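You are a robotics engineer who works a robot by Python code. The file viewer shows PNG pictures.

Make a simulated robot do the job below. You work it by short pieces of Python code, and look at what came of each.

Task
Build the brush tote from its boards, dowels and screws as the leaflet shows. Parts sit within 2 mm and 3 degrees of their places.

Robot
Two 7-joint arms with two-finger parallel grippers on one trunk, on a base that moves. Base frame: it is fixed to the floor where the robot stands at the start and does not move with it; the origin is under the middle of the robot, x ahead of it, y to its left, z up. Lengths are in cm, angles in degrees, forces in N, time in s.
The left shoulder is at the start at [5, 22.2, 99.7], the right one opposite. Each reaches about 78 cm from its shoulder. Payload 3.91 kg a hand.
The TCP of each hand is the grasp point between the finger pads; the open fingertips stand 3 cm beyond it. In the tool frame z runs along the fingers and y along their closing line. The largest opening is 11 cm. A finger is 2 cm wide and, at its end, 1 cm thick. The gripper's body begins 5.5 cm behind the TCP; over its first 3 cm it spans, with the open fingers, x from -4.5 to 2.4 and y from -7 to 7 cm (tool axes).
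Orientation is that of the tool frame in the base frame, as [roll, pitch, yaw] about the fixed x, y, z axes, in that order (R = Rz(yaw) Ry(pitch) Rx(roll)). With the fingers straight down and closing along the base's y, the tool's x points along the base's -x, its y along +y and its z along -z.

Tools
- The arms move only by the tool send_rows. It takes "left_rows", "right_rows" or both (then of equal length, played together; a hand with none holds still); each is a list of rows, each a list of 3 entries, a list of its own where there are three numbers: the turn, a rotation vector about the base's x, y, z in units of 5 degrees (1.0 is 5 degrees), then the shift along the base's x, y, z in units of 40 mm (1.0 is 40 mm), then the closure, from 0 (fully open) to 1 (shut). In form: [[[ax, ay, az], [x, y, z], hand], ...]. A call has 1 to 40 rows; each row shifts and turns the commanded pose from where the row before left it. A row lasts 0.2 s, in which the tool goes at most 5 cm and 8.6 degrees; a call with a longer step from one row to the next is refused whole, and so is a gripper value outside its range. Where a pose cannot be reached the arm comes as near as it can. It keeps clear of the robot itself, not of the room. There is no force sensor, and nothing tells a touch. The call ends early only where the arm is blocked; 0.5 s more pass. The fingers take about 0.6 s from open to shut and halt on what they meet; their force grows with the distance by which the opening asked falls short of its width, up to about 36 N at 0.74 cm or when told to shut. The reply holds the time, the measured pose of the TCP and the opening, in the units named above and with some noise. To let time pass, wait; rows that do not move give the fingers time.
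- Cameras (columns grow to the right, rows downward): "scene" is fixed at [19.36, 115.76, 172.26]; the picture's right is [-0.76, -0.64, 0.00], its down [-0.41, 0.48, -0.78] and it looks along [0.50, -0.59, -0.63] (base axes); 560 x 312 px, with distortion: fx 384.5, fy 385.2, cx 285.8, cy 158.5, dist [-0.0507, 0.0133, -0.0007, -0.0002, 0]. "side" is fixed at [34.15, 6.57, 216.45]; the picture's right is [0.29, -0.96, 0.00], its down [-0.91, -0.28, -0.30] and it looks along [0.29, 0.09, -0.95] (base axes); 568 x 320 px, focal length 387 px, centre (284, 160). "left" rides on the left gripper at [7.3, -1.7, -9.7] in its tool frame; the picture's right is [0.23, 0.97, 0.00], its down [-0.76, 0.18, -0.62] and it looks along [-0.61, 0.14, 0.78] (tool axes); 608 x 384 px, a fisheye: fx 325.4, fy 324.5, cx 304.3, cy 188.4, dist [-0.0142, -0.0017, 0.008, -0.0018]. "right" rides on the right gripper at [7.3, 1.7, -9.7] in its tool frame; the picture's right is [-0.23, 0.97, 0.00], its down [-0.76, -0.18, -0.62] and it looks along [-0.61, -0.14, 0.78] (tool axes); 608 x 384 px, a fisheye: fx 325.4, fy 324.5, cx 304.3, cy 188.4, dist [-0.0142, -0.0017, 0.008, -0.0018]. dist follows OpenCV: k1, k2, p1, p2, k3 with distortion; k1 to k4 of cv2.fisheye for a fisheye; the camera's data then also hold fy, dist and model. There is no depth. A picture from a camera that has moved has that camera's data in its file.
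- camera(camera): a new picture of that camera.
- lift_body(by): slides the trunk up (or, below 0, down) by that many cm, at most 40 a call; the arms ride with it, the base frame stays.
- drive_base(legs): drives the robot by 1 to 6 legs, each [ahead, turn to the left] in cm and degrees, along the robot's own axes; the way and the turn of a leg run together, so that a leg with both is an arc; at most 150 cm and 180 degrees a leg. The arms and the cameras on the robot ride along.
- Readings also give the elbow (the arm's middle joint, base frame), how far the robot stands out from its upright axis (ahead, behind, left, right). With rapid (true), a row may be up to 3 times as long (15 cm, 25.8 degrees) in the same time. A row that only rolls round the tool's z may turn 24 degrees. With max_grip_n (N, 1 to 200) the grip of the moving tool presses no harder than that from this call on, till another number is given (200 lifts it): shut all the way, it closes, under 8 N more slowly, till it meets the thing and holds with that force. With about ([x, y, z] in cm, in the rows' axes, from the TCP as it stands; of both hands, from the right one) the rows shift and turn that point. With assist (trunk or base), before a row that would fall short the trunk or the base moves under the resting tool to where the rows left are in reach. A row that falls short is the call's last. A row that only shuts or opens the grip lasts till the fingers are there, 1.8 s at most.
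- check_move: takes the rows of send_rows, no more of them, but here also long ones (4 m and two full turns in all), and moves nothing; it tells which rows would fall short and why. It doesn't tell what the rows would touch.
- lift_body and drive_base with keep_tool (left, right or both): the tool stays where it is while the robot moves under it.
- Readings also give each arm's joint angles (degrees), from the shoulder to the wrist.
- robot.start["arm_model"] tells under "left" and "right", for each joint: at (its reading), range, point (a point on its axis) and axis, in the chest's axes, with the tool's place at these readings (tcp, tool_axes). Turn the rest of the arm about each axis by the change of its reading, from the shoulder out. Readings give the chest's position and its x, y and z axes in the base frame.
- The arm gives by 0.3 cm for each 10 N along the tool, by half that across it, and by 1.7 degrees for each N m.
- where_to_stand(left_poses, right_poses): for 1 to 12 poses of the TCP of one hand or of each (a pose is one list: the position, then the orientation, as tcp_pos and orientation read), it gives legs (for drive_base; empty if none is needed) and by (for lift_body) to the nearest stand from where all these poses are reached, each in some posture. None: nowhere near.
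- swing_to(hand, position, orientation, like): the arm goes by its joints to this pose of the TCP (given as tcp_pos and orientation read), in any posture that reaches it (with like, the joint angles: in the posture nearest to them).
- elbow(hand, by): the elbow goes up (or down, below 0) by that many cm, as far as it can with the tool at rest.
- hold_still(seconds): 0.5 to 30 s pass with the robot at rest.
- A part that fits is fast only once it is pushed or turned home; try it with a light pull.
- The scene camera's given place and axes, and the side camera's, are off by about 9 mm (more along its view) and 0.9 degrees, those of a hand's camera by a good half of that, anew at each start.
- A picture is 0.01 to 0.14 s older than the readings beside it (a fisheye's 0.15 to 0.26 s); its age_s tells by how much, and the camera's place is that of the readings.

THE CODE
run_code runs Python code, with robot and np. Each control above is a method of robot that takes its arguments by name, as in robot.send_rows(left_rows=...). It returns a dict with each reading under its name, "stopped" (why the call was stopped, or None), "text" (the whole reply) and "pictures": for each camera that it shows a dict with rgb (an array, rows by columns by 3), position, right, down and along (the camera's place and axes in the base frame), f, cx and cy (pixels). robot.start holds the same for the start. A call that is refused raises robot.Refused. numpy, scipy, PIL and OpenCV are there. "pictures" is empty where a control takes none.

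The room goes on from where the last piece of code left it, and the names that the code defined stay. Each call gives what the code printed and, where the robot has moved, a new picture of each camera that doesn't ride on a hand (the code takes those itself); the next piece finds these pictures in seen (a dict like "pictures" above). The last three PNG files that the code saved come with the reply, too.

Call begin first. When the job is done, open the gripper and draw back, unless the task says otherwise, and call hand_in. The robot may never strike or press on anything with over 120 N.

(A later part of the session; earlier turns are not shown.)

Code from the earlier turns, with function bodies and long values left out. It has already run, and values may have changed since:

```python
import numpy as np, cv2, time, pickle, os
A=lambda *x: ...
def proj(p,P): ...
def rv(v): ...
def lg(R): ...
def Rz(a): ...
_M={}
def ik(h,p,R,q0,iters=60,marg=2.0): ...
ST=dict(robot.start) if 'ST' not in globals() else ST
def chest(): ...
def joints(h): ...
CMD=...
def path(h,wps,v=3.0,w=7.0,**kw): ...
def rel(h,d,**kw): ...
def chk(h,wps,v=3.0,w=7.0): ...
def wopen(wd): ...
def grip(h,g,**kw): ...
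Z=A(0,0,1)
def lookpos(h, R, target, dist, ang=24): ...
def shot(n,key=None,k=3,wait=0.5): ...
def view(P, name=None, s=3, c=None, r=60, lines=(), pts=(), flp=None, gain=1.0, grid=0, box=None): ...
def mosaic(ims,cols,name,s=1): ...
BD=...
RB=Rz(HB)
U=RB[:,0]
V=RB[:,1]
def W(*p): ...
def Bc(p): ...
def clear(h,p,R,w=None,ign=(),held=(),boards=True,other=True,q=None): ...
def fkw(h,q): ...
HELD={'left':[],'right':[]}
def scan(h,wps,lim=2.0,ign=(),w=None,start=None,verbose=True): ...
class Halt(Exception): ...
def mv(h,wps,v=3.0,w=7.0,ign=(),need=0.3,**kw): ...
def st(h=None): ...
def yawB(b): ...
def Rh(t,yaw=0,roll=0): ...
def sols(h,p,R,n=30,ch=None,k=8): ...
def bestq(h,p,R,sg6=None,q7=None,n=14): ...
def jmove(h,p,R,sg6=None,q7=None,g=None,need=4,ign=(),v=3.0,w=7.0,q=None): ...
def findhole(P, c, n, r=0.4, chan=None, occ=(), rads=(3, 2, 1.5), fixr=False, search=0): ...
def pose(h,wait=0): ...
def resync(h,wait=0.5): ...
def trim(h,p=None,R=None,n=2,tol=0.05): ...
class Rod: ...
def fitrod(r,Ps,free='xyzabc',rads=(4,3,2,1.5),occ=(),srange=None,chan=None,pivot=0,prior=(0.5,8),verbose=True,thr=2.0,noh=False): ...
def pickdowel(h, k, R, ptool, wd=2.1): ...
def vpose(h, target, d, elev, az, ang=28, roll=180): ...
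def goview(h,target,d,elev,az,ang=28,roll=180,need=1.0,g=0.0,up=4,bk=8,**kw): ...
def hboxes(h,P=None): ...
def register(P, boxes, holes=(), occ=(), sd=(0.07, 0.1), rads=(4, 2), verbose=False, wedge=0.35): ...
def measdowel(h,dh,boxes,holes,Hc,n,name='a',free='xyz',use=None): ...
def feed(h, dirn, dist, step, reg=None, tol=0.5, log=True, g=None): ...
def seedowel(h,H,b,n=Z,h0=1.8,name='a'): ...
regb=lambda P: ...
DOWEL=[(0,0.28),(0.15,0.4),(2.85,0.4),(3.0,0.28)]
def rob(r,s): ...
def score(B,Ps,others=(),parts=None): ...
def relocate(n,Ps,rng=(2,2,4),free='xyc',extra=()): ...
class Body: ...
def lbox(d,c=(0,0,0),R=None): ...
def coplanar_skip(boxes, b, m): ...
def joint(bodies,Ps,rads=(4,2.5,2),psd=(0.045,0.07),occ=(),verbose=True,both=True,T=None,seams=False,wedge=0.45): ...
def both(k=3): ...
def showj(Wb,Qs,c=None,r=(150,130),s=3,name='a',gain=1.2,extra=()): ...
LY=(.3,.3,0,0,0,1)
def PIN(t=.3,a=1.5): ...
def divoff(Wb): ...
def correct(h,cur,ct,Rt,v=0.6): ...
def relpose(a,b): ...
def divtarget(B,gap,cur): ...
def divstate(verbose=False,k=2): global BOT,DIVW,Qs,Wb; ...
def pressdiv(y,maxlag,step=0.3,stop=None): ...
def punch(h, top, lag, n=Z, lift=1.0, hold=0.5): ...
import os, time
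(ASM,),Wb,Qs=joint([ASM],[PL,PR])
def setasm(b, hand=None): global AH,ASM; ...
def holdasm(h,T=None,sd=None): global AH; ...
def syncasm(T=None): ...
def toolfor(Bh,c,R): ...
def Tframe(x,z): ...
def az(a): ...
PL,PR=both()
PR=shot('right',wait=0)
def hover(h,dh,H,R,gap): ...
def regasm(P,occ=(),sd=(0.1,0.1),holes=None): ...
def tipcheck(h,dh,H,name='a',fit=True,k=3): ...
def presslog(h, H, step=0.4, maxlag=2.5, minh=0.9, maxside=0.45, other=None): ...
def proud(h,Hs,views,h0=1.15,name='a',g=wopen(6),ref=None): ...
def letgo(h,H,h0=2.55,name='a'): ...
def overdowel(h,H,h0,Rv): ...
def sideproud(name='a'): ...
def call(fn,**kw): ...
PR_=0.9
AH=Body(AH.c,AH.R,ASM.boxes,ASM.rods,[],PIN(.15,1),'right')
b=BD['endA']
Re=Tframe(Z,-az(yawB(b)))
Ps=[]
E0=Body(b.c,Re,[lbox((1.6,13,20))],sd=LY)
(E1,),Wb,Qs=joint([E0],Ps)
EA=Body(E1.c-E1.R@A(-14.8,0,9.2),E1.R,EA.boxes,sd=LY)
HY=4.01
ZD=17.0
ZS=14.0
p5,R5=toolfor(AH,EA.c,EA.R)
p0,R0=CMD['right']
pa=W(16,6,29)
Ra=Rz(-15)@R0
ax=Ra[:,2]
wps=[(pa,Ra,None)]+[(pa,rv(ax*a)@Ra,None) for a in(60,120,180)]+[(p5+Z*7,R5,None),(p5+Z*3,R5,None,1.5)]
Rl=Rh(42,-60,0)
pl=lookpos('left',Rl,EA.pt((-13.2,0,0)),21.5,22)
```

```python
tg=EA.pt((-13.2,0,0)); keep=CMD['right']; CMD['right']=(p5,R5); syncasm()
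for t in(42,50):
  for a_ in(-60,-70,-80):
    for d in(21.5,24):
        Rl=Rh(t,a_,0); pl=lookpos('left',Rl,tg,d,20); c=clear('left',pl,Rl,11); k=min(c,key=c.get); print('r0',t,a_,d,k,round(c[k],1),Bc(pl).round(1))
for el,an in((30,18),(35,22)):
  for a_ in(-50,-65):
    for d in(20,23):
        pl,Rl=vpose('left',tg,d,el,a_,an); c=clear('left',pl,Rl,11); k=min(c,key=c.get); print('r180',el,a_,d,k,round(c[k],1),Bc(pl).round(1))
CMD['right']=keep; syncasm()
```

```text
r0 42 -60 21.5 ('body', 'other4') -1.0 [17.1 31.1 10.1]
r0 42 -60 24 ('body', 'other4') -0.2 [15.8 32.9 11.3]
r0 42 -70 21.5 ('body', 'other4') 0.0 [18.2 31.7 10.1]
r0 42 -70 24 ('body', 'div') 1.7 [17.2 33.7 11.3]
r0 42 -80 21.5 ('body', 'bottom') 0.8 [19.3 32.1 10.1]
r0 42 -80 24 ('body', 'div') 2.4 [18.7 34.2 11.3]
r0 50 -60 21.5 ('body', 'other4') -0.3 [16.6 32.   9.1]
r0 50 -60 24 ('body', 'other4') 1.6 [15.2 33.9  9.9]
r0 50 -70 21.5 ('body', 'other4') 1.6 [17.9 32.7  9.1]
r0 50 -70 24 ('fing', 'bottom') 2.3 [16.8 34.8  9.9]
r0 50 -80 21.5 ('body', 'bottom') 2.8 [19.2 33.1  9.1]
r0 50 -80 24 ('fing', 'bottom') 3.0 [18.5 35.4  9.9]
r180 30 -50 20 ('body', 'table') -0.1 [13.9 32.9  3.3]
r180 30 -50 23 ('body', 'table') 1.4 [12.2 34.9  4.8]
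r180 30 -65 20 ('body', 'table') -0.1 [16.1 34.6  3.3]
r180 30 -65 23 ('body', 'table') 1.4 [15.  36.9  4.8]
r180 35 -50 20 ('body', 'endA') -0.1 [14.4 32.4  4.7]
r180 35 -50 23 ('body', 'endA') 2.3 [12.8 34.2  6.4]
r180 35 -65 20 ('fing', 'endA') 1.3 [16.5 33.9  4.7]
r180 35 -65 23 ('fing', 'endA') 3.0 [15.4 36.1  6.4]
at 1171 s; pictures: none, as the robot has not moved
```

```python
def lview(t,a_,d,tg,need=1.2):
    Rl=Rh(t,a_,0); pl=lookpos('left',Rl,tg,d,20)
    try: mv('left',[(pl,Rl,0.0)],need=need,v=2)
    except Halt: mv('left',[(CMD['left'][0]+V*4,None),(pl-az(a_)*4+Z*1,Rl,0.0),(pl,Rl,0.0,1.5)],need=need)
    return shot('left')
Pa=lview(45,-105,25,tg); Pb=lview(50,-62,24,tg); PR=shot('right',wait=0); st()
AH.sd=A(.2,.05,.2,.3,1,.3); EAc=Body(BD['endA'].c,EA.R,[lbox((1.6,13,20))],[],[(c-A(-14.8,0,9.2),n,r) for c,n,r in EA.holes],sd=(.1,.1,0,0,0,.3))
(EAc,AH),Wb,Qs=joint([EAc,AH],[Pa,Pb,PR]); print(AH.c,lg(AH.R@np.round(AH.R).T))
def eaT(E): return Body(E.c-E.R@A(-14.8,0,9.2),E.R)
def offs(Wb):
    T=eaT(Wb[0]); B=Wb[1]
    for s in(1,-1): print('  dowel tip - hole',(T.loc(B.pt((-14-PR_,s*HY,0)))-A(-14,s*HY,0)).round(2),end='')
    print('  turn',lg(T.R.T@B.R).round(2))
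offs(Wb); showj(Wb,Qs[:2],c=tg,r=(150,110),s=3); view(Qs[2],'b',2,lines=Wb[0].lines(Qs[2])+Wb[1].lines(Qs[2],1));
```

```text
left B [15.59 34.22  9.93] w 10.97 q [ 57.  58. -71. 112.  83. -39. -16.] el [-11.  68.  24.] err [0.05 0.14 0.01] [-0.1 -0.2 -0.1]
right B [16.85 25.2  23.39] w 1.58 q [ 38.   3. -64. 112. -44. -84. -31.] el [-7.  0. 10.] err [-0.02 -0.04  0.02] [-0.2  0.2 -0.2]
  body 0 d [-0.01  0.08  0.    0.    0.    0.01] sd [0.03 0.03 0.   0.   0.   0.07] n [327, 185, 3]
  body 1 d [-0.09  0.07  0.01  0.01  0.    0.28] sd [0.01 0.01 0.01 0.05 0.08 0.06] n [97, 142, 95]
  pics [array([ 0.02,  0.06,  0.01, -0.03, -0.04,  0.07]), array([ 0.02, -0.07, -0.01, -0.03, -0.  , -0.07]), array([-0.04, -0.01,  0.07,  0.02,  0.01, -0.  ])] score 357
[-0.21  4.84  4.24] [-0.09  0.02  0.05]
  dowel tip - hole [ 2.15 -0.17  0.06]  dowel tip - hole [ 2.14 -0.17  0.08]  turn [-0.18  0.17 -0.08]
at 1177 s; pictures: scene, side, a.png, b.png
```

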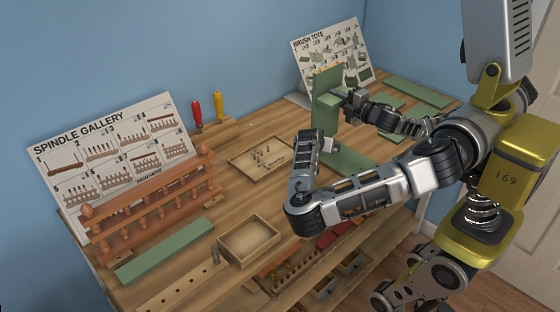

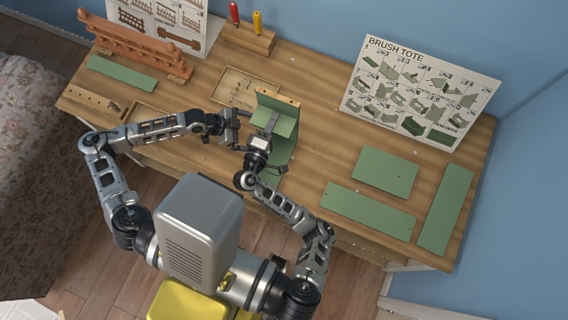

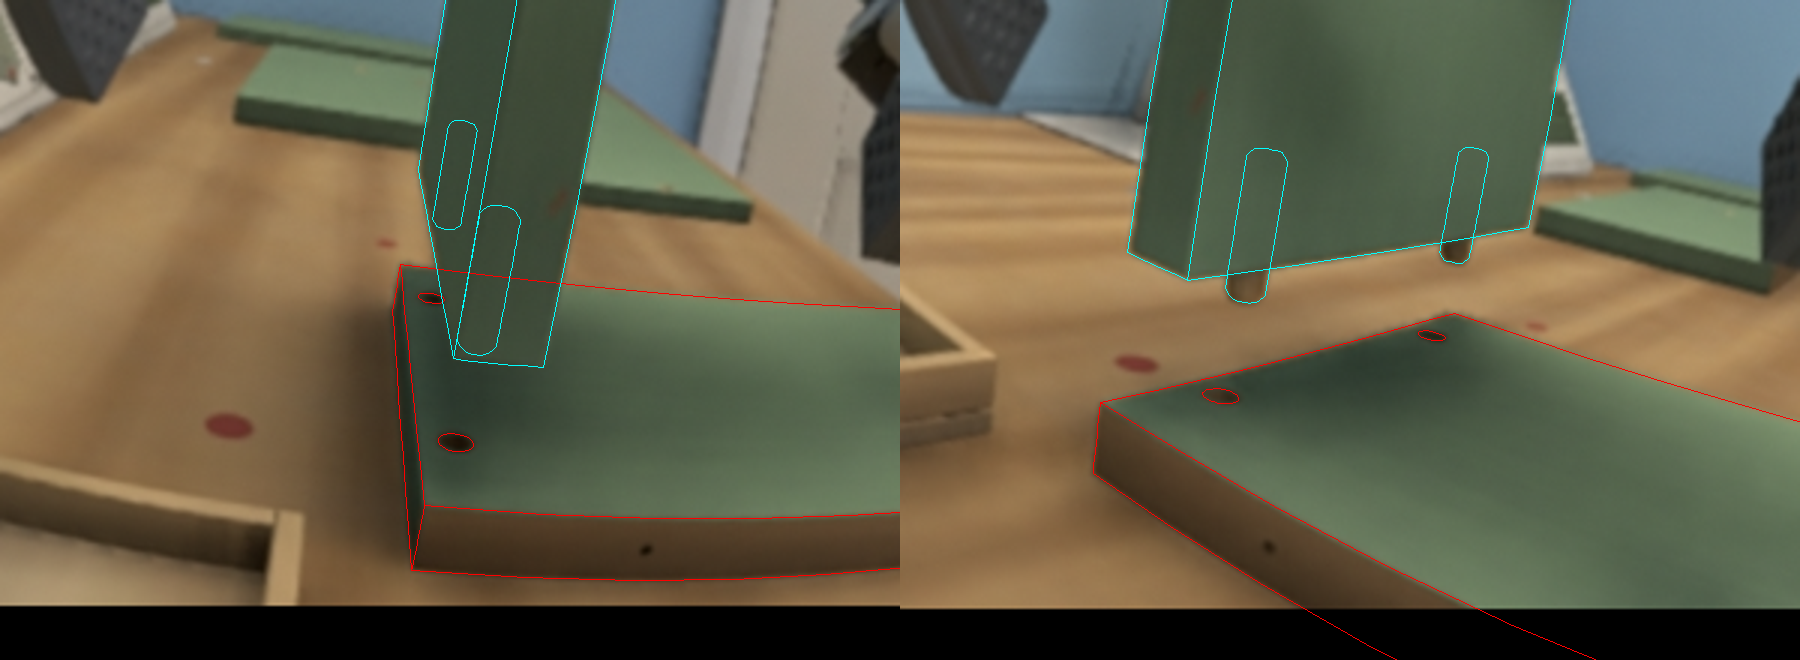

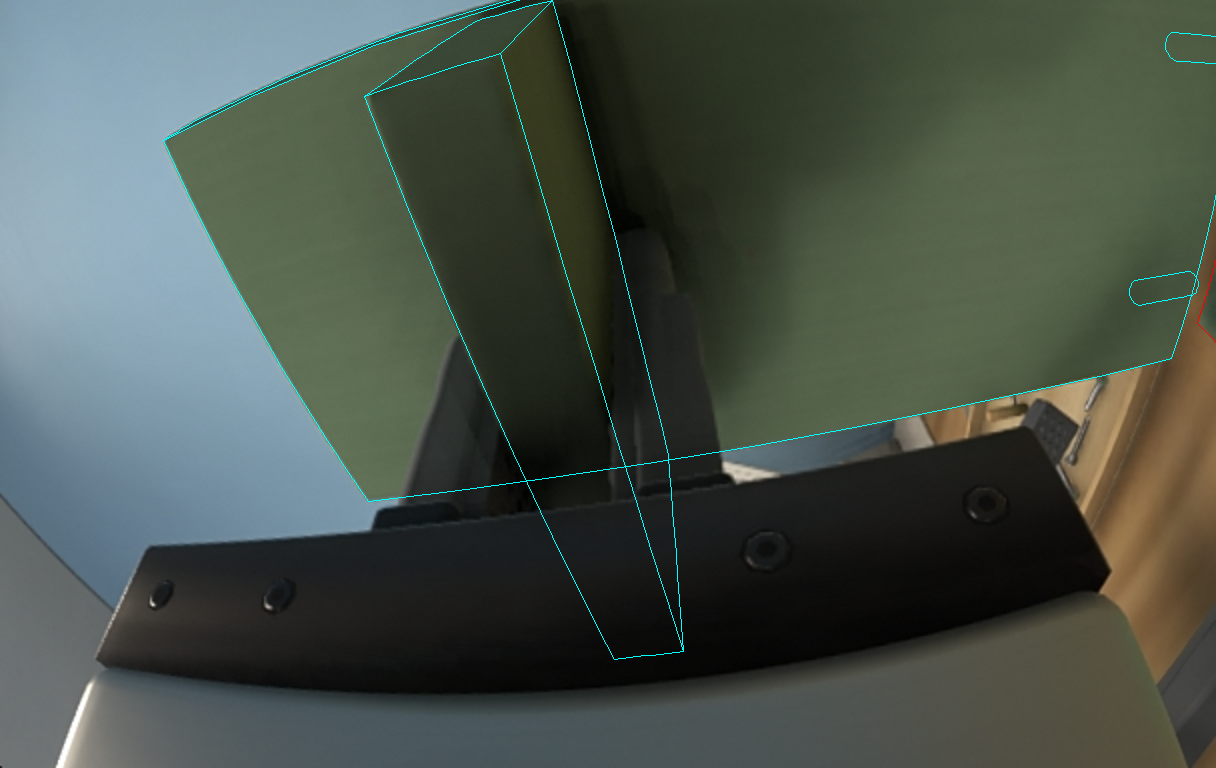

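```python
def tgt5(Wb,gap): T=eaT(Wb[0]); return T.c+Z*(PR_+gap),T.R
correct('right',Wb[1],*tgt5(Wb,0.35)); syncasm()
AH.sd=A(.05,.03,.05,.1,.2,.1); EAc.sd=A(.05,.05,0,0,0,.1)
Pb=shot('left'); PR=shot('right',wait=0); Pa=lview(45,-100,25,tg)
(EAc,AH),Wb,Qs=joint([EAc,AH],[Pa,Pb,PR],rads=(3,2)); offs(Wb); showj(Wb,Qs[:2],c=tg,r=(110,80),s=4)
```

```text
near: fing/bottom 1.9@0
  body 0 d [-0.03  0.01  0.    0.    0.    0.07] sd [0.03 0.03 0.   0.   0.   0.06] n [221, 181, 4]
  body 1 d [-0.    0.01 -0.    0.02 -0.04  0.02] sd [0.01 0.01 0.01 0.04 0.07 0.05] n [104, 148, 91]
  pics [array([-0.  ,  0.04,  0.04, -0.01,  0.03,  0.  ]), array([ 0.01, -0.02,  0.01,  0.02, -0.  , -0.05]), array([ 0.02, -0.03,  0.  , -0.01, -0.02, -0.  ])] score 296
  dowel tip - hole [ 0.34 -0.1  -0.04]  dowel tip - hole [ 0.38 -0.1  -0.07]  turn [0.26 0.03 0.26]
at 1181 s; pictures: scene, side, a.png
```

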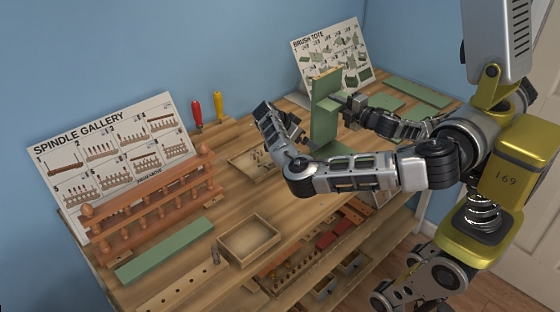

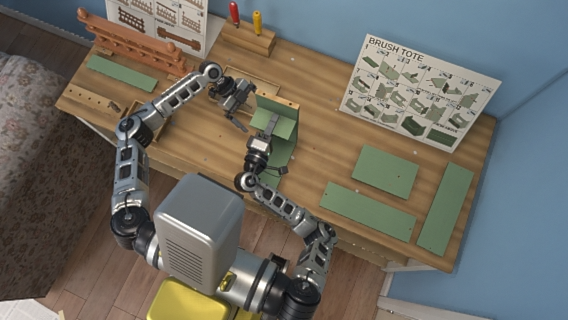

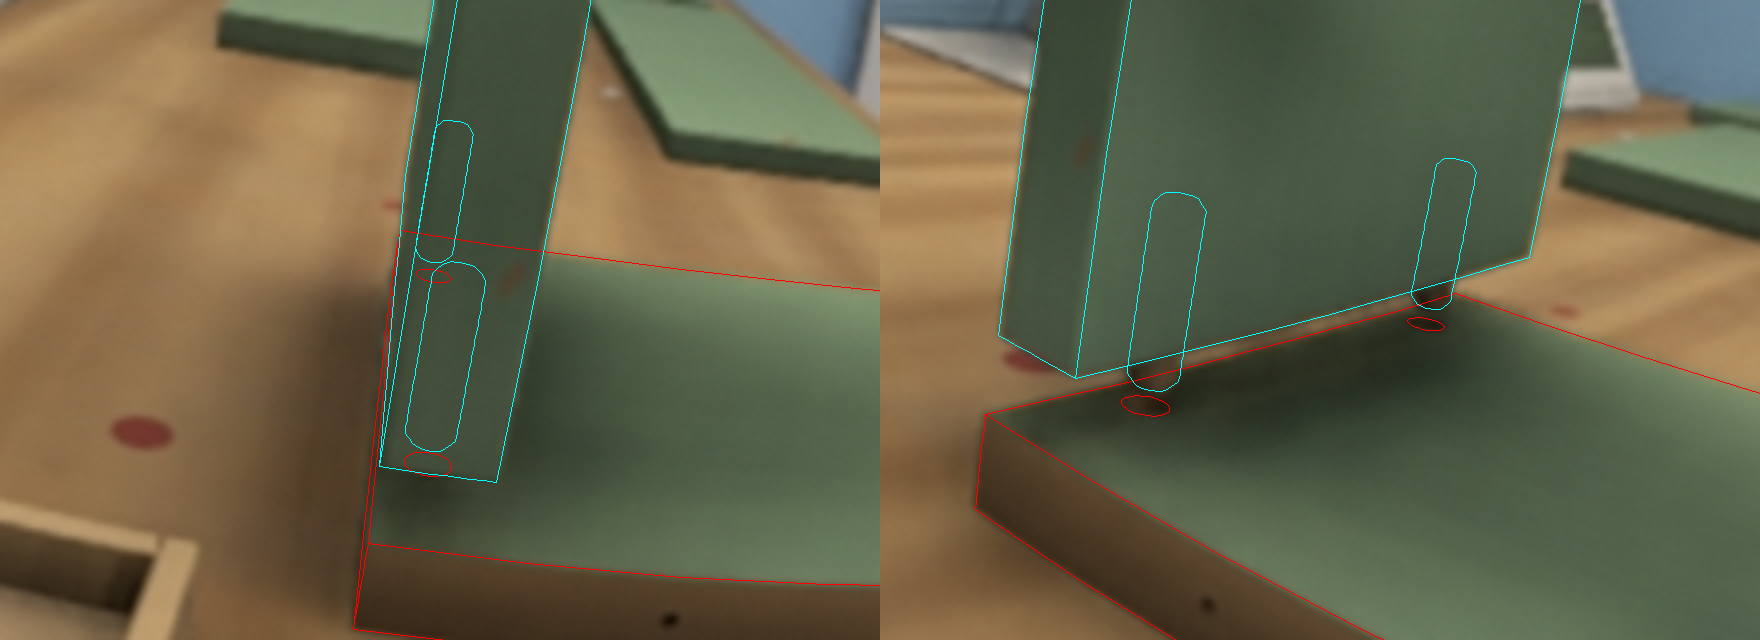

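```python
correct('right',Wb[1],*tgt5(Wb,0.15)); syncasm()
Pb=lview(50,-62,24,tg); PR=shot('right',wait=0)
AH.sd=A(.02,.02,.02,.05,.1,.05); EAc.sd=A(.03,.03,0,0,0,.1)
def state5(verbose=False):
    global EAc,AH,Wb,Qs
    (EAc,_),Wb,Qs=joint([EAc,AH],both(2),rads=(3,2),verbose=verbose); offs(Wb); return eaT(Wb[0]).loc(Wb[1].pt((-14-PR_,0,0)))[0]+14
g=state5(True); c0=CMD['right'][0][2]-g
for i in range(7):
    rel('right',(0,0,-0.13),v=0.5); g=state5(); lag=g-(CMD['right'][0][2]-c0); print('     tip %.2f lag %.2f'%(g,lag))
    if lag>0.17: break
showj(Wb,Qs[:1],c=tg,r=(110,80),s=5)
```

```text
near: body/other4 1.8@0, fing/bottom 1.9@0
  body 0 d [-0.01  0.01  0.    0.    0.    0.05] sd [0.02 0.02 0.   0.   0.   0.08] n [151, 4]
  body 1 d [-0.   -0.01  0.01 -0.02 -0.07 -0.02] sd [0.01 0.01 0.01 0.03 0.07 0.04] n [144, 97]
  pics [array([-0.02,  0.03, -0.03, -0.03, -0.01, -0.08]), array([ 0.06, -0.04,  0.1 , -0.04,  0.02,  0.05])] score 145
  dowel tip - hole [ 0.14  0.01 -0.07]  dowel tip - hole [ 0.13  0.01 -0.04]  turn [-0.24  0.01 -0.07]
  dowel tip - hole [ 0.03  0.01 -0.02]  dowel tip - hole [0.01 0.01 0.01]  turn [-0.23  0.02 -0.19]
     tip 0.02 lag 0.01
  dowel tip - hole [-0.11  0.02 -0.01]  dowel tip - hole [-0.13  0.02  0.03]  turn [-0.28 -0.02 -0.1 ]
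     tip -0.12 lag 0.00
  dowel tip - hole [-0.26 -0.12 -0.13]  dowel tip - hole [-0.26 -0.12 -0.09]  turn [-0.27 -0.14 -0.  ]
     tip -0.26 lag -0.00
  dowel tip - hole [-0.24 -0.09 -0.11]  dowel tip - hole [-0.23 -0.09 -0.08]  turn [-0.21 -0.24  0.04]
     tip -0.23 lag 0.15
  dowel tip - hole [-0.29 -0.07 -0.08]  dowel tip - hole [-0.29 -0.07 -0.06]  turn [-0.11 -0.34 -0.  ]
     tip -0.29 lag 0.22
at 1189 s; pictures: scene, side
```

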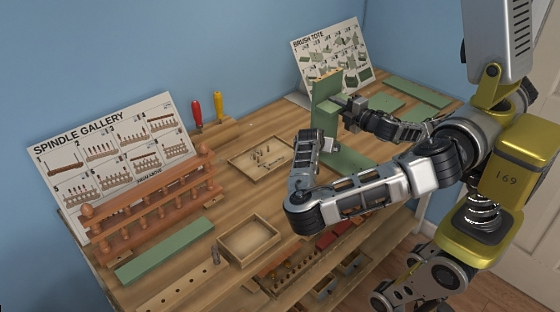

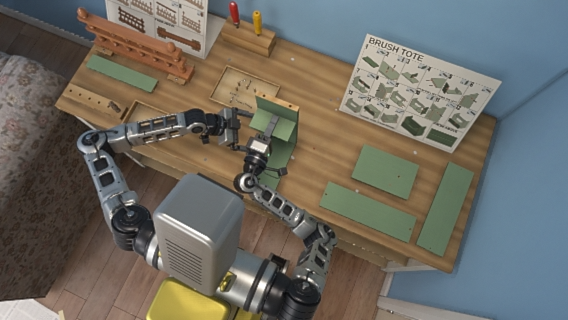

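```python
EAc.sd=A(.15,.15,0,0,0,.5); g=state5(True)
mosaic([view(Qs[0],None,6,c=tg,r=(110,70),lines=L,flp=1,gain=1.6) for L in([],Wb[0].lines(Qs[0])+Wb[1].lines(Qs[0],1))],1,'c')
```

```text
body 0 d [-0.   -0.03  0.    0.    0.   -0.07] sd [0.04 0.04 0.   0.   0.   0.12] n [119, 5]
  body 1 d [-0.01 -0.    0.    0.01 -0.07 -0.01] sd [0.01 0.01 0.01 0.03 0.07 0.04] n [125, 86]
  pics [array([-0.  ,  0.06, -0.01,  0.03,  0.02, -0.06]), array([ 0.  , -0.06,  0.05,  0.02, -0.03,  0.06])] score 127
  dowel tip - hole [-0.28 -0.05 -0.07]  dowel tip - hole [-0.28 -0.05 -0.06]  turn [-0.07 -0.34 -0.02]
at 1190 s; pictures: scene, side, c.png
```

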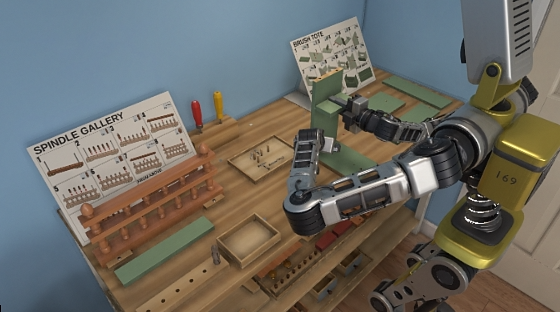

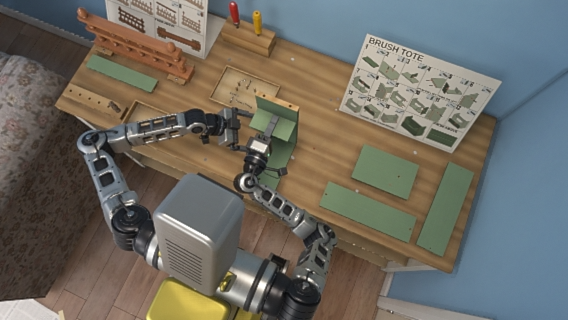

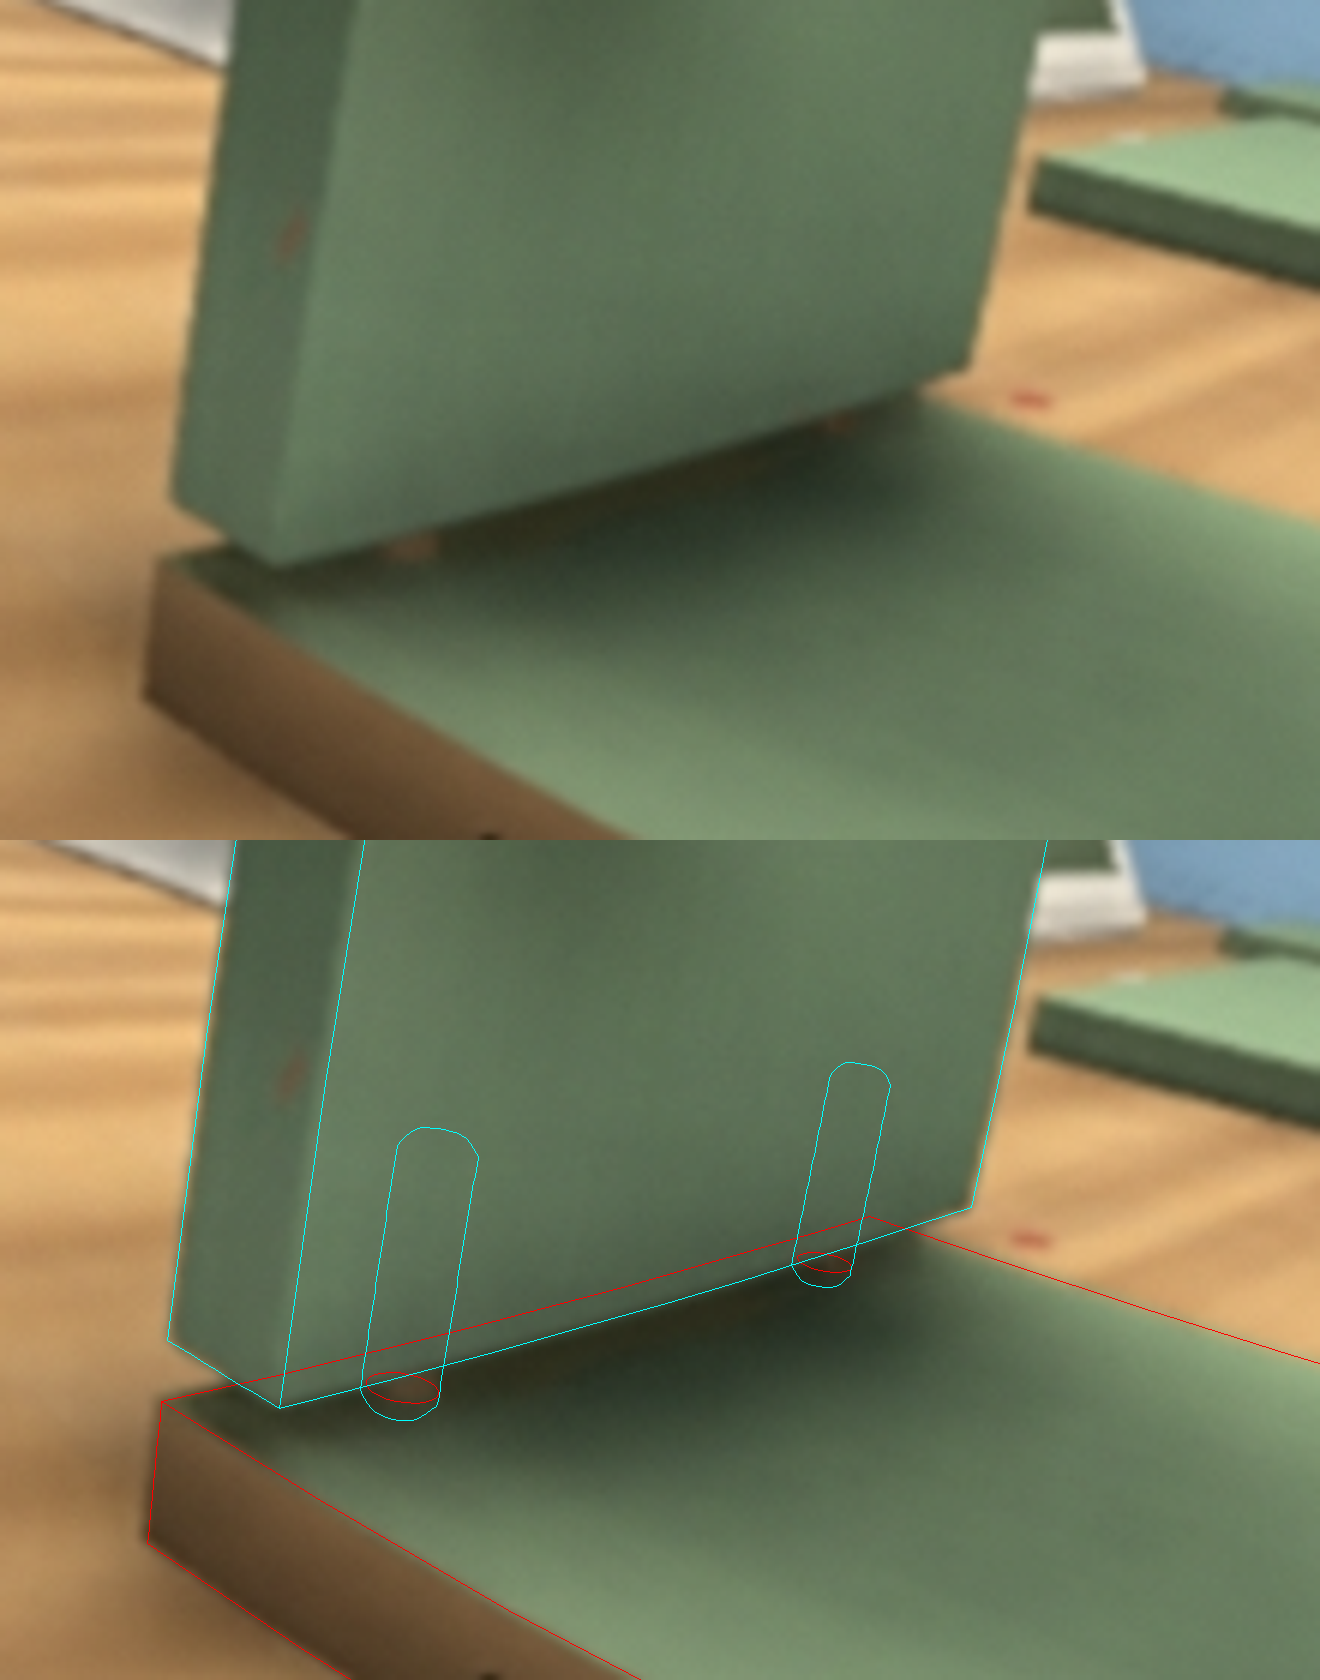

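```python
syncasm(Qs[1]['tool']); BD['endA']=Wb[0].wb()[0]; top=ASM.pt((14,0,0)); print(Bc(top))
for t,yw in[(0,-30),(8,-90),(8,-60),(14,-90)]:
    R=Rh(t,yw,0); print(t,yw); sols('left',top+Z*1.5-R@A(0,0,2.9),R,16,k=2)
```

```text
[20.93 25.38 30.22]
0 -30
   7 [ 113.    5.  -88.   51.  -74.  107. -161.] [ 2. 45. 44.]
   6 [ 124.    3. -112.   51.  -52.   97. -166.] [-1. 44. 49.]
8 -90
   23 [ 124.    9. -112.   57.  -48.   91.  134.] [-1. 47. 49.]
   7 [ 107.   10.  -75.   57.  100. -107.  -38.] [ 3. 47. 42.]
8 -60
   10 [ 133.    7. -126.   62.  -37.   82.  161.] [-3. 46. 52.]
   8 [ 106.   11.  -74.   62.   97. -106.   -5.] [ 3. 48. 41.]
14 -90
   29 [ 126.   12. -115.   60.  -42.   86.  132.] [-1. 49. 49.]
   11 [ 105.   14.  -73.   60.  102. -104.  -37.] [ 3. 49. 41.]
at 1190 s; pictures: none, as the robot has not moved
```

```python
R=Rh(0,-80,0)
mv('left',[(CMD['left'][0]+V*8+Z*3,None,wopen(3)),(W(18,48,36),Rh(15,-70,0),1.0),(top+Z*6,R),(top+Z*3.4,R,None,1.0)]); trim('left'); st('left')
P=shot('left'); view(P,'a',5,c=top,r=70,flp=1,lines=ASM.lines(P))
q0,R0=pose('left'); off=q0-CMD['left'][0]; r0=pose('right')[0]; rc0=CMD['right'][0].copy()
for i in range(9):
    rel('left',-Z*0.4,v=0.5); q,Rq=pose('left',0.5); e=q-CMD['left'][0]-off; r,Rr=pose('right'); sink=(r0-r)[2]
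    print('tip %.2f lag %.2f side %s | sink %.2f right lag %s turn %s'%((q-top)[2]-2.9,e[2],(e@RB)[:2].round(2),sink,((r-CMD['right'][0])@RB).round(2),(lg(Rr@CMD['right'][1].T)@RB).round(1)))
    dz=(r-CMD['right'][0])[2]
    if dz<0.0: rel('right',Z*(dz-0.1),v=0.5)
    if e[2]>2.25 or np.linalg.norm(e[:2])>0.5: break
rel('left',Z*(e[2]+1.5),v=0.8)
```

```text
near: fing/bottom 0.5@3
left B [20.88 25.13 33.53] w 0.0 q [ 111.    5.  -85.   53.  102. -108.  -30.] el [ 2. 45. 43.] err [-0.05 -0.25 -0.09] [ 0.2 -0.2 -0.1]
tip 0.03 lag -0.01 side [0.1  0.19] | sink 0.00 right lag [-0.14 -0.12  0.16] turn [-0.4 -0.  -0.1]
tip -0.06 lag 0.31 side [0.08 0.06] | sink 0.02 right lag [-0.16 -0.15  0.14] turn [-0.3 -0.1 -0.1]
tip -0.27 lag 0.49 side [0.04 0.05] | sink 0.01 right lag [-0.14 -0.24  0.15] turn [-0.3  0.  -0.2]
tip -0.17 lag 0.99 side [0.03 0.09] | sink 0.10 right lag [-0.14 -0.22  0.06] turn [-0.4 -0.  -0.1]
tip -0.29 lag 1.28 side [0.06 0.14] | sink 0.15 right lag [-0.13 -0.2   0.01] turn [-0.4 -0.  -0.1]
tip -0.37 lag 1.60 side [0.14 0.13] | sink 0.14 right lag [-0.11 -0.18  0.02] turn [-0.4  0.1 -0.2]
tip -0.35 lag 2.01 side [0.06 0.09] | sink 0.27 right lag [-0.07 -0.25 -0.11] turn [-0.4  0.1 -0.1]
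tip -0.52 lag 2.24 side [0.11 0.14] | sink 0.38 right lag [-0.16 -0.23 -0.01] turn [-0.3  0.  -0.1]
tip -0.55 lag 2.62 side [0.05 0.09] | sink 0.42 right lag [-0.17 -0.22  0.06] turn [-0.4  0.  -0.1]
at 1209 s; pictures: scene, side, a.png
```

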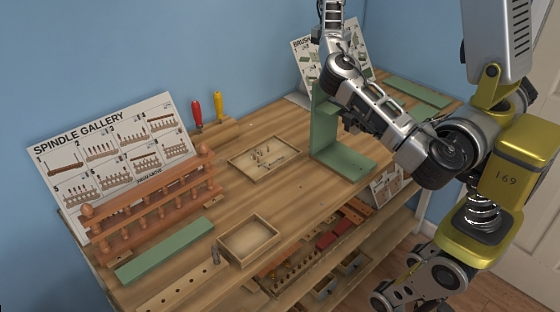

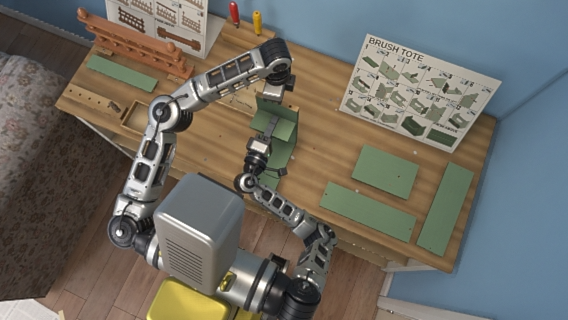

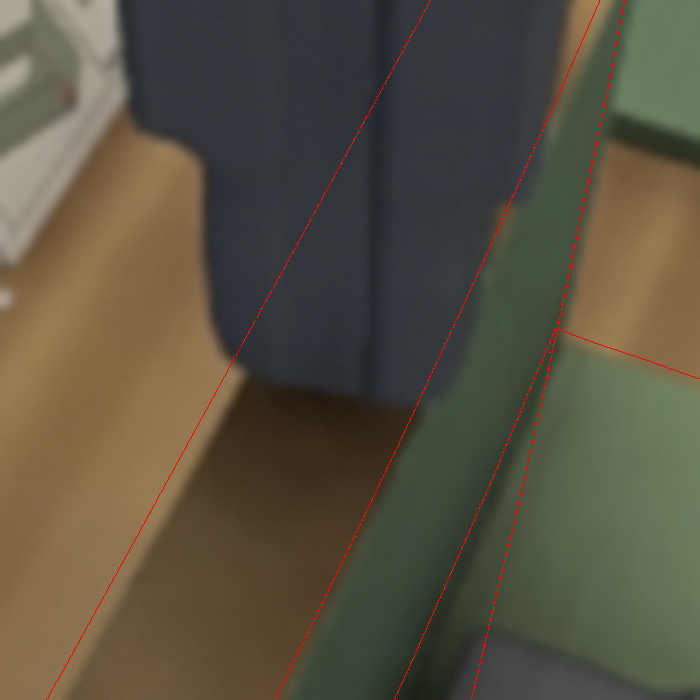

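```python
resync('right'); syncasm(); grip('right',wopen(4.5)); HELD['right']=[]
mv('right',[(CMD['right'][0]-U*7.5,None,None,1.5)],need=0.3); st('right')
tg=EA.pt((-13.6,0,0))
for t,a_,d in[(55,55,21),(60,60,20),(50,70,22)]:
    Rl=Rh(t,a_,0); pl=lookpos('right',Rl,tg,d,20); c=clear('right',pl,Rl,11); k=min(c,key=c.get); print(t,a_,d,k,round(c[k],1),Bc(pl).round(1)); sols('right',pl,Rl,14,k=3)
```

```text
near: fing/div 1.4@0
right B [ 9.27 25.41 20.39] w 4.45 q [ 30.   4. -74. 120. -56. -91. -30.] el [-11.  -0.   7.] err [-0.02  0.04 -0.08] [-0.  -0.2  0.1]
55 55 21 ('fing', 'bottom') 0.9 [16.1 19.1  7.8]
   32 [ 71.  44. -95. 111.  43. -27.  33.] [ -4. -19.  25.]
   32 [ 19.  15. -26. 111.  44. -68. -20.] [-15.  -7.   6.]
   32 [ 16.   9. -20. 111.  41. -73. -25.] [-16.  -4.   5.]
60 60 20 ('fing', 'bottom') 1.3 [17.  19.1  6.9]
   38 [  78.   43. -107.  106.   40.  -11.   37.] [ -3. -19.  27.]
   38 [ 23.  23. -32. 106.  57. -55. -26.] [-14. -11.   8.]
   22 [ 14.  -0. -10. 106.  45. -76. -44.] [-17.   0.   4.]
50 70 22 ('fing', 'bottom') 2.1 [17.6 17.7  8.8]
   40 [  86.   42. -107.  101.  103.  -23.  -24.] [ -3. -19.  30.]
   32 [ 28.  13. -20. 101.  57. -82. -37.] [-11.  -6.   8.]
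   29 [ 26.  10. -17. 101.  54. -85. -39.] [-11.  -5.   7.]
at 1212 s; pictures: scene, side
```

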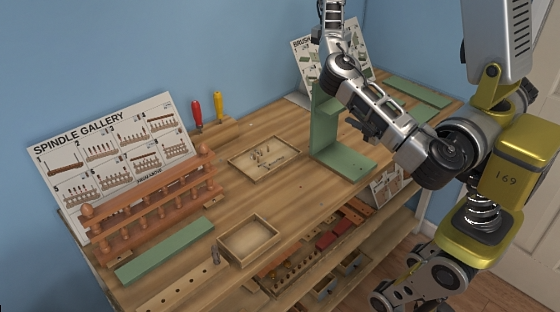

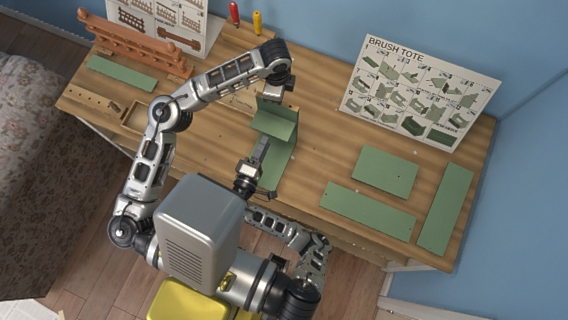

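```python
Rl=Rh(58,62,0); pl=lookpos('right',Rl,tg,21.5,20)
mv('right',[(W(8,12,21),Rz(25)@CMD['right'][1],0.0)],need=1)
jmove('right',pl-az(62)*4+Z*4,Rl,sg6=-1,g=0.0,need=1.5); mv('right',[(pl,Rl,0.0,1.5)],need=1.0); st('right')
BT=Body(ASM.c,ASM.R,ASM.boxes,sd=(.1,.1,.2,.5,.5,.3)); EAc.sd=A(.15,.15,0,0,0,.4)
def state5(verbose=False,k=2):
    global EAc,BT,Wb,Qs
    (EAc,BT),Wb,Qs=joint([EAc,BT],both(k),rads=(3,2),verbose=verbose); T=eaT(EAc)
    g=[T.loc(BT.pt((-14,s*HY,0)))-A(-14,s*HY,0) for s in(1,-1)]; print('   y+',g[0].round(2),'y-',g[1].round(2),'turn',lg(T.R.T@BT.R).round(2)); return g[0][0],g[1][0]
state5(True); mosaic([view(Qs[1],None,6,c=tg,r=(110,70),lines=L,flp=1,gain=1.6) for L in([],Wb[0].lines(Qs[1])+Wb[1].lines(Qs[1],1))],1,'a'); print((ASM.R[:,1]@RB).round(2))
```

```text
Traceback (most recent call last):
  File "code155", line 3, in <module>
    mv('right',[(W(8,12,21),Rz(25)@CMD['right'][1],0.0)],need=1)
    ~~^^^^^^^^^^^^^^^^^^^^^^^^^^^^^^^^^^^^^^^^^^^^^^^^^^^^^^^^^^
Halt: right hand would fall short: row 1 (row 1: joint 4 at its end (1 is at the shoulder); short by 2.7 cm and 5.0 degrees; the last pose is in reach with the trunk moved by 5.0 cm; with assist the robot looks for a place from which the rows are in reach)
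at 1212 s; pictures: scene, side
```

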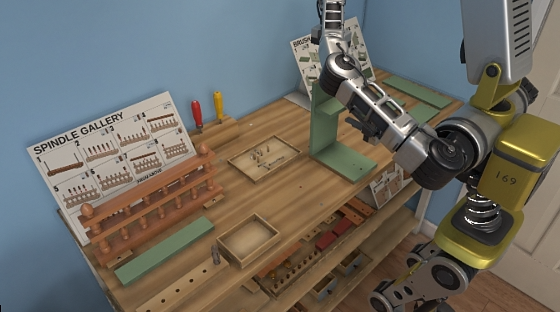

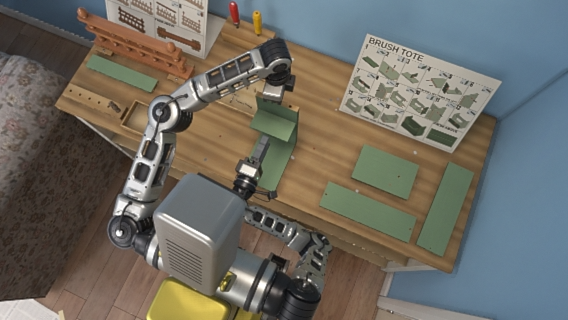

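```python
mv('right',[(W(8,14,16),Rz(25)@rv(-V*-20)@CMD['right'][1],wopen(4.5))],need=1); st('right')
jmove('right',pl-az(62)*4+Z*4,Rl,sg6=-1,g=wopen(4.5),need=1.5); mv('right',[(None,None,0.0),(pl,Rl,0.0,1.5)],need=1.0); st('right')
BT=Body(ASM.c,ASM.R,ASM.boxes,sd=(.1,.1,.2,.5,.5,.3)); EAc.sd=A(.15,.15,0,0,0,.4)
def state5(verbose=False,k=2):
    global EAc,BT,Wb,Qs
    (EAc,BT),Wb,Qs=joint([EAc,BT],both(k),rads=(3,2),verbose=verbose); T=eaT(EAc)
    g=[T.loc(BT.pt((-14,s*HY,0)))-A(-14,s*HY,0) for s in(1,-1)]; print('   y+',g[0].round(2),'y-',g[1].round(2),'turn',lg(T.R.T@BT.R).round(2)); return g[0][0],g[1][0]
state5(True); mosaic([view(Qs[1],None,6,c=tg,r=(110,70),lines=L,flp=1,gain=1.6) for L in([],Wb[0].lines(Qs[1])+Wb[1].lines(Qs[1],1))],1,'a'); print((ASM.R[:,1]@RB).round(2))
```

```text
Traceback (most recent call last):
  File "code156", line 2, in <module>
    mv('right',[(W(8,14,16),Rz(25)@rv(-V*-20)@CMD['right'][1],wopen(4.5))],need=1); st('right')
    ~~^^^^^^^^^^^^^^^^^^^^^^^^^^^^^^^^^^^^^^^^^^^^^^^^^^^^^^^^^^^^^^^^^^^^^^^^^^^^
Halt: right hand would fall short: row 1 (row 1: joint 4 at its end (1 is at the shoulder); short by 1.1 cm and 3.0 degrees; the last pose is in reach with the trunk moved by 5.0 cm; with assist the robot looks for a place from which the rows are in reach)
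at 1212 s; pictures: scene, side
```

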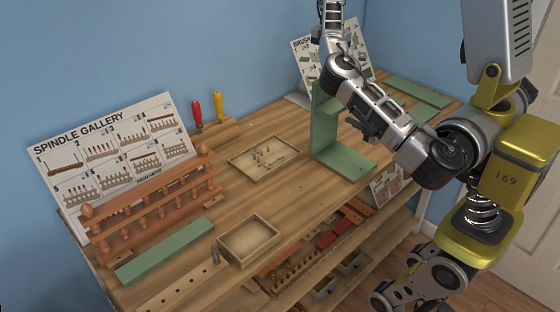

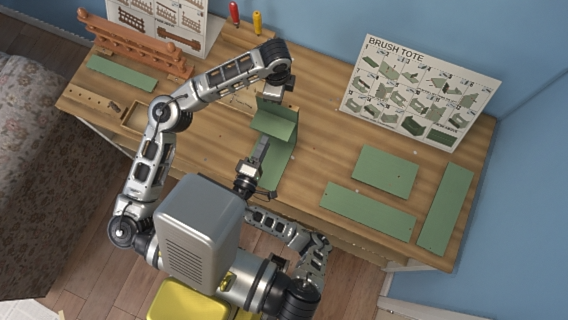

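```python
src='''
def jwps(h,qs,g,step=18):
    q0=joints(h); out=[]
    for q in qs:
        n=int(max(1,np.ceil(np.abs(q-q0).max()/step)))
        out+=[fkw(h,q0+(q-q0)*s)[:2]+(g,) for s in np.linspace(0,1,n+1)[1:]]; q0=q
    return out
def goto(h,p,R,g=None,need=2.0,sg6=None,q7=None,ign=(),v=3.0,w=7.0,N=60,seed=0,direct=True,q=None):
    p=A(p); wd=None if g is None or HELD[h] else max(11*(1-g),ST[h+'_grip_width'])
    def cl(pp,RR,qq=None):
        c=clear(h,pp,RR,wd,ign,HELD[h],q=qq); return min(c.values()) if c else 99
    need=min(need,cl(*CMD[h])-0.25,cl(p,R)-0.25)
    if need<0.2: raise Halt('end poses too tight %.1f %s'%(need,min(clear(h,p,R,wd,ign,HELD[h]).items(),key=lambda t:t[1])))
    if direct and q is None and (sg6 is None or sg6==np.sign(joints(h)[5])) and np.linalg.norm(lg(R@CMD[h][1].T))<120:
        if 'every row' in chk(h,[(p,R,g)]) and scan(h,[(p,R,None)],ign=ign,w=wd,verbose=False)>=need: return path(h,[(p,R,g)],v,w)
    q1=bestq(h,p,R,sg6,q7) if q is None else q; q0=joints(h); rs=np.random.RandomState(seed); m=_M[h]; lo,hi=m['rng'][:,0]+8,m['rng'][:,1]-8; hi[1]=92
    c,C=chest(); cands=[[q1]]; p0,R0=CMD[h]
    def back(pp,RR,qq):
        d=-RR[:,2]*rs.uniform(0,8)+Z*rs.uniform(0,8)+rs.randn(3)*2.5; qn,ep,er=ik(h,C.T@(pp+d-c),C.T@RR,qq,iters=25); return qn
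    for i in range(N):
        k=i%3
        if k==0: cands.append([np.clip(q0+(q1-q0)*rs.uniform(.3,.7)+rs.randn(7)*A(14,14,14,14,20,15,15),lo,hi),q1])
        elif k==1: cands.append([back(p0,R0,q0),back(p,R,q1),q1])
        else: cands.append([back(p0,R0,q0),np.clip((q0+q1)/2+rs.randn(7)*A(14,14,14,14,20,15,15),lo,hi),back(p,R,q1),q1])
    def length(qs):
        X=np.array([p0]+[x[0] for x in jwps(h,qs,g)]); return np.linalg.norm(np.diff(X,axis=0),axis=1).sum()+0.1*np.abs(np.diff([q0]+qs,axis=0)).max(1).sum()
    cands.sort(key=length); nchk=0
    for qs in cands:
        qa=q0; ok=True
        for qb in qs:
            for s in np.linspace(0,1,int(np.ceil(np.abs(qb-qa).max()/10))+2)[1:]:
                qq=qa+(qb-qa)*s; pp,RR,_=fkw(h,qq)
                if cl(pp,RR,qq)<need: ok=False; break
            if not ok: break
            qa=qb
        if not ok: continue
        wps=jwps(h,qs,g)[:-1]+[(p,R,g)]
        if len(wps)>38: continue
        nchk+=1
        try: t=chk(h,wps)
        except robot.Refused: continue
        if 'every row' in t and scan(h,[x[:2] for x in wps],ign=ign,w=wd,verbose=False)>=need-0.2: return path(h,wps,v,w)
        if nchk>12: break
    raise Halt('no way found (%d checked) %s'%(nchk,t[:200] if nchk else ''))
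'''
open('lib28.py','w').write(src); exec(src)
t0=time.time(); goto('right',pl-az(62)*3+Z*3,Rl,g=wopen(4.5)); print(time.time()-t0); mv('right',[(None,None,0.0),(pl,Rl,0.0,1.5)],need=1.0); st('right')
BT=Body(ASM.c,ASM.R,ASM.boxes,sd=(.1,.1,.2,.5,.5,.3)); EAc.sd=A(.15,.15,0,0,0,.4)
def state5(verbose=False,k=2):
    global EAc,BT,Wb,Qs
    (EAc,BT),Wb,Qs=joint([EAc,BT],both(k),rads=(3,2),verbose=verbose); T=eaT(EAc)
    g=[T.loc(BT.pt((-14,s*HY,0)))-A(-14,s*HY,0) for s in(1,-1)]; print('   y+',g[0].round(2),'y-',g[1].round(2),'turn',lg(T.R.T@BT.R).round(2)); return g[0][0],g[1][0]
state5(True); mosaic([view(Qs[1],None,6,c=tg,r=(110,70),lines=L,flp=1,gain=1.6) for L in([],Wb[0].lines(Qs[1])+Wb[1].lines(Qs[1],1))],1,'a'); print((ASM.R[:,1]@RB).round(2))
```

```text
4.790966510772705
  near: fing/bottom 1.5@1
right B [16.48 17.71  7.34] w 10.97 q [ 14.  -3.  -5. 107.  44. -83. -46.] el [-17.   1.   4.] err [ 0.01 -0.15 -0.16] [-0.1 -0.  -0.1]
  body 0 d [-0.04  0.06  0.    0.    0.   -0.03] sd [0.04 0.04 0.   0.   0.   0.14] n [23, 100]
  body 1 d [-0.02 -0.07  0.06 -0.07  0.19 -0.36] sd [0.03 0.03 0.02 0.11 0.11 0.11] n [74, 103]
  pics [array([ 0.04, -0.03, -0.01, -0.04, -0.06,  0.03]), array([-0.04,  0.04, -0.  ,  0.02, -0.01,  0.01])] score 107
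   y+ [ 0.08  0.   -0.03] y- [0.08 0.   0.04] turn [-0.51  0.14 -0.  ]
[0. 1. 0.]
at 1220 s; pictures: scene, side, a.png
```

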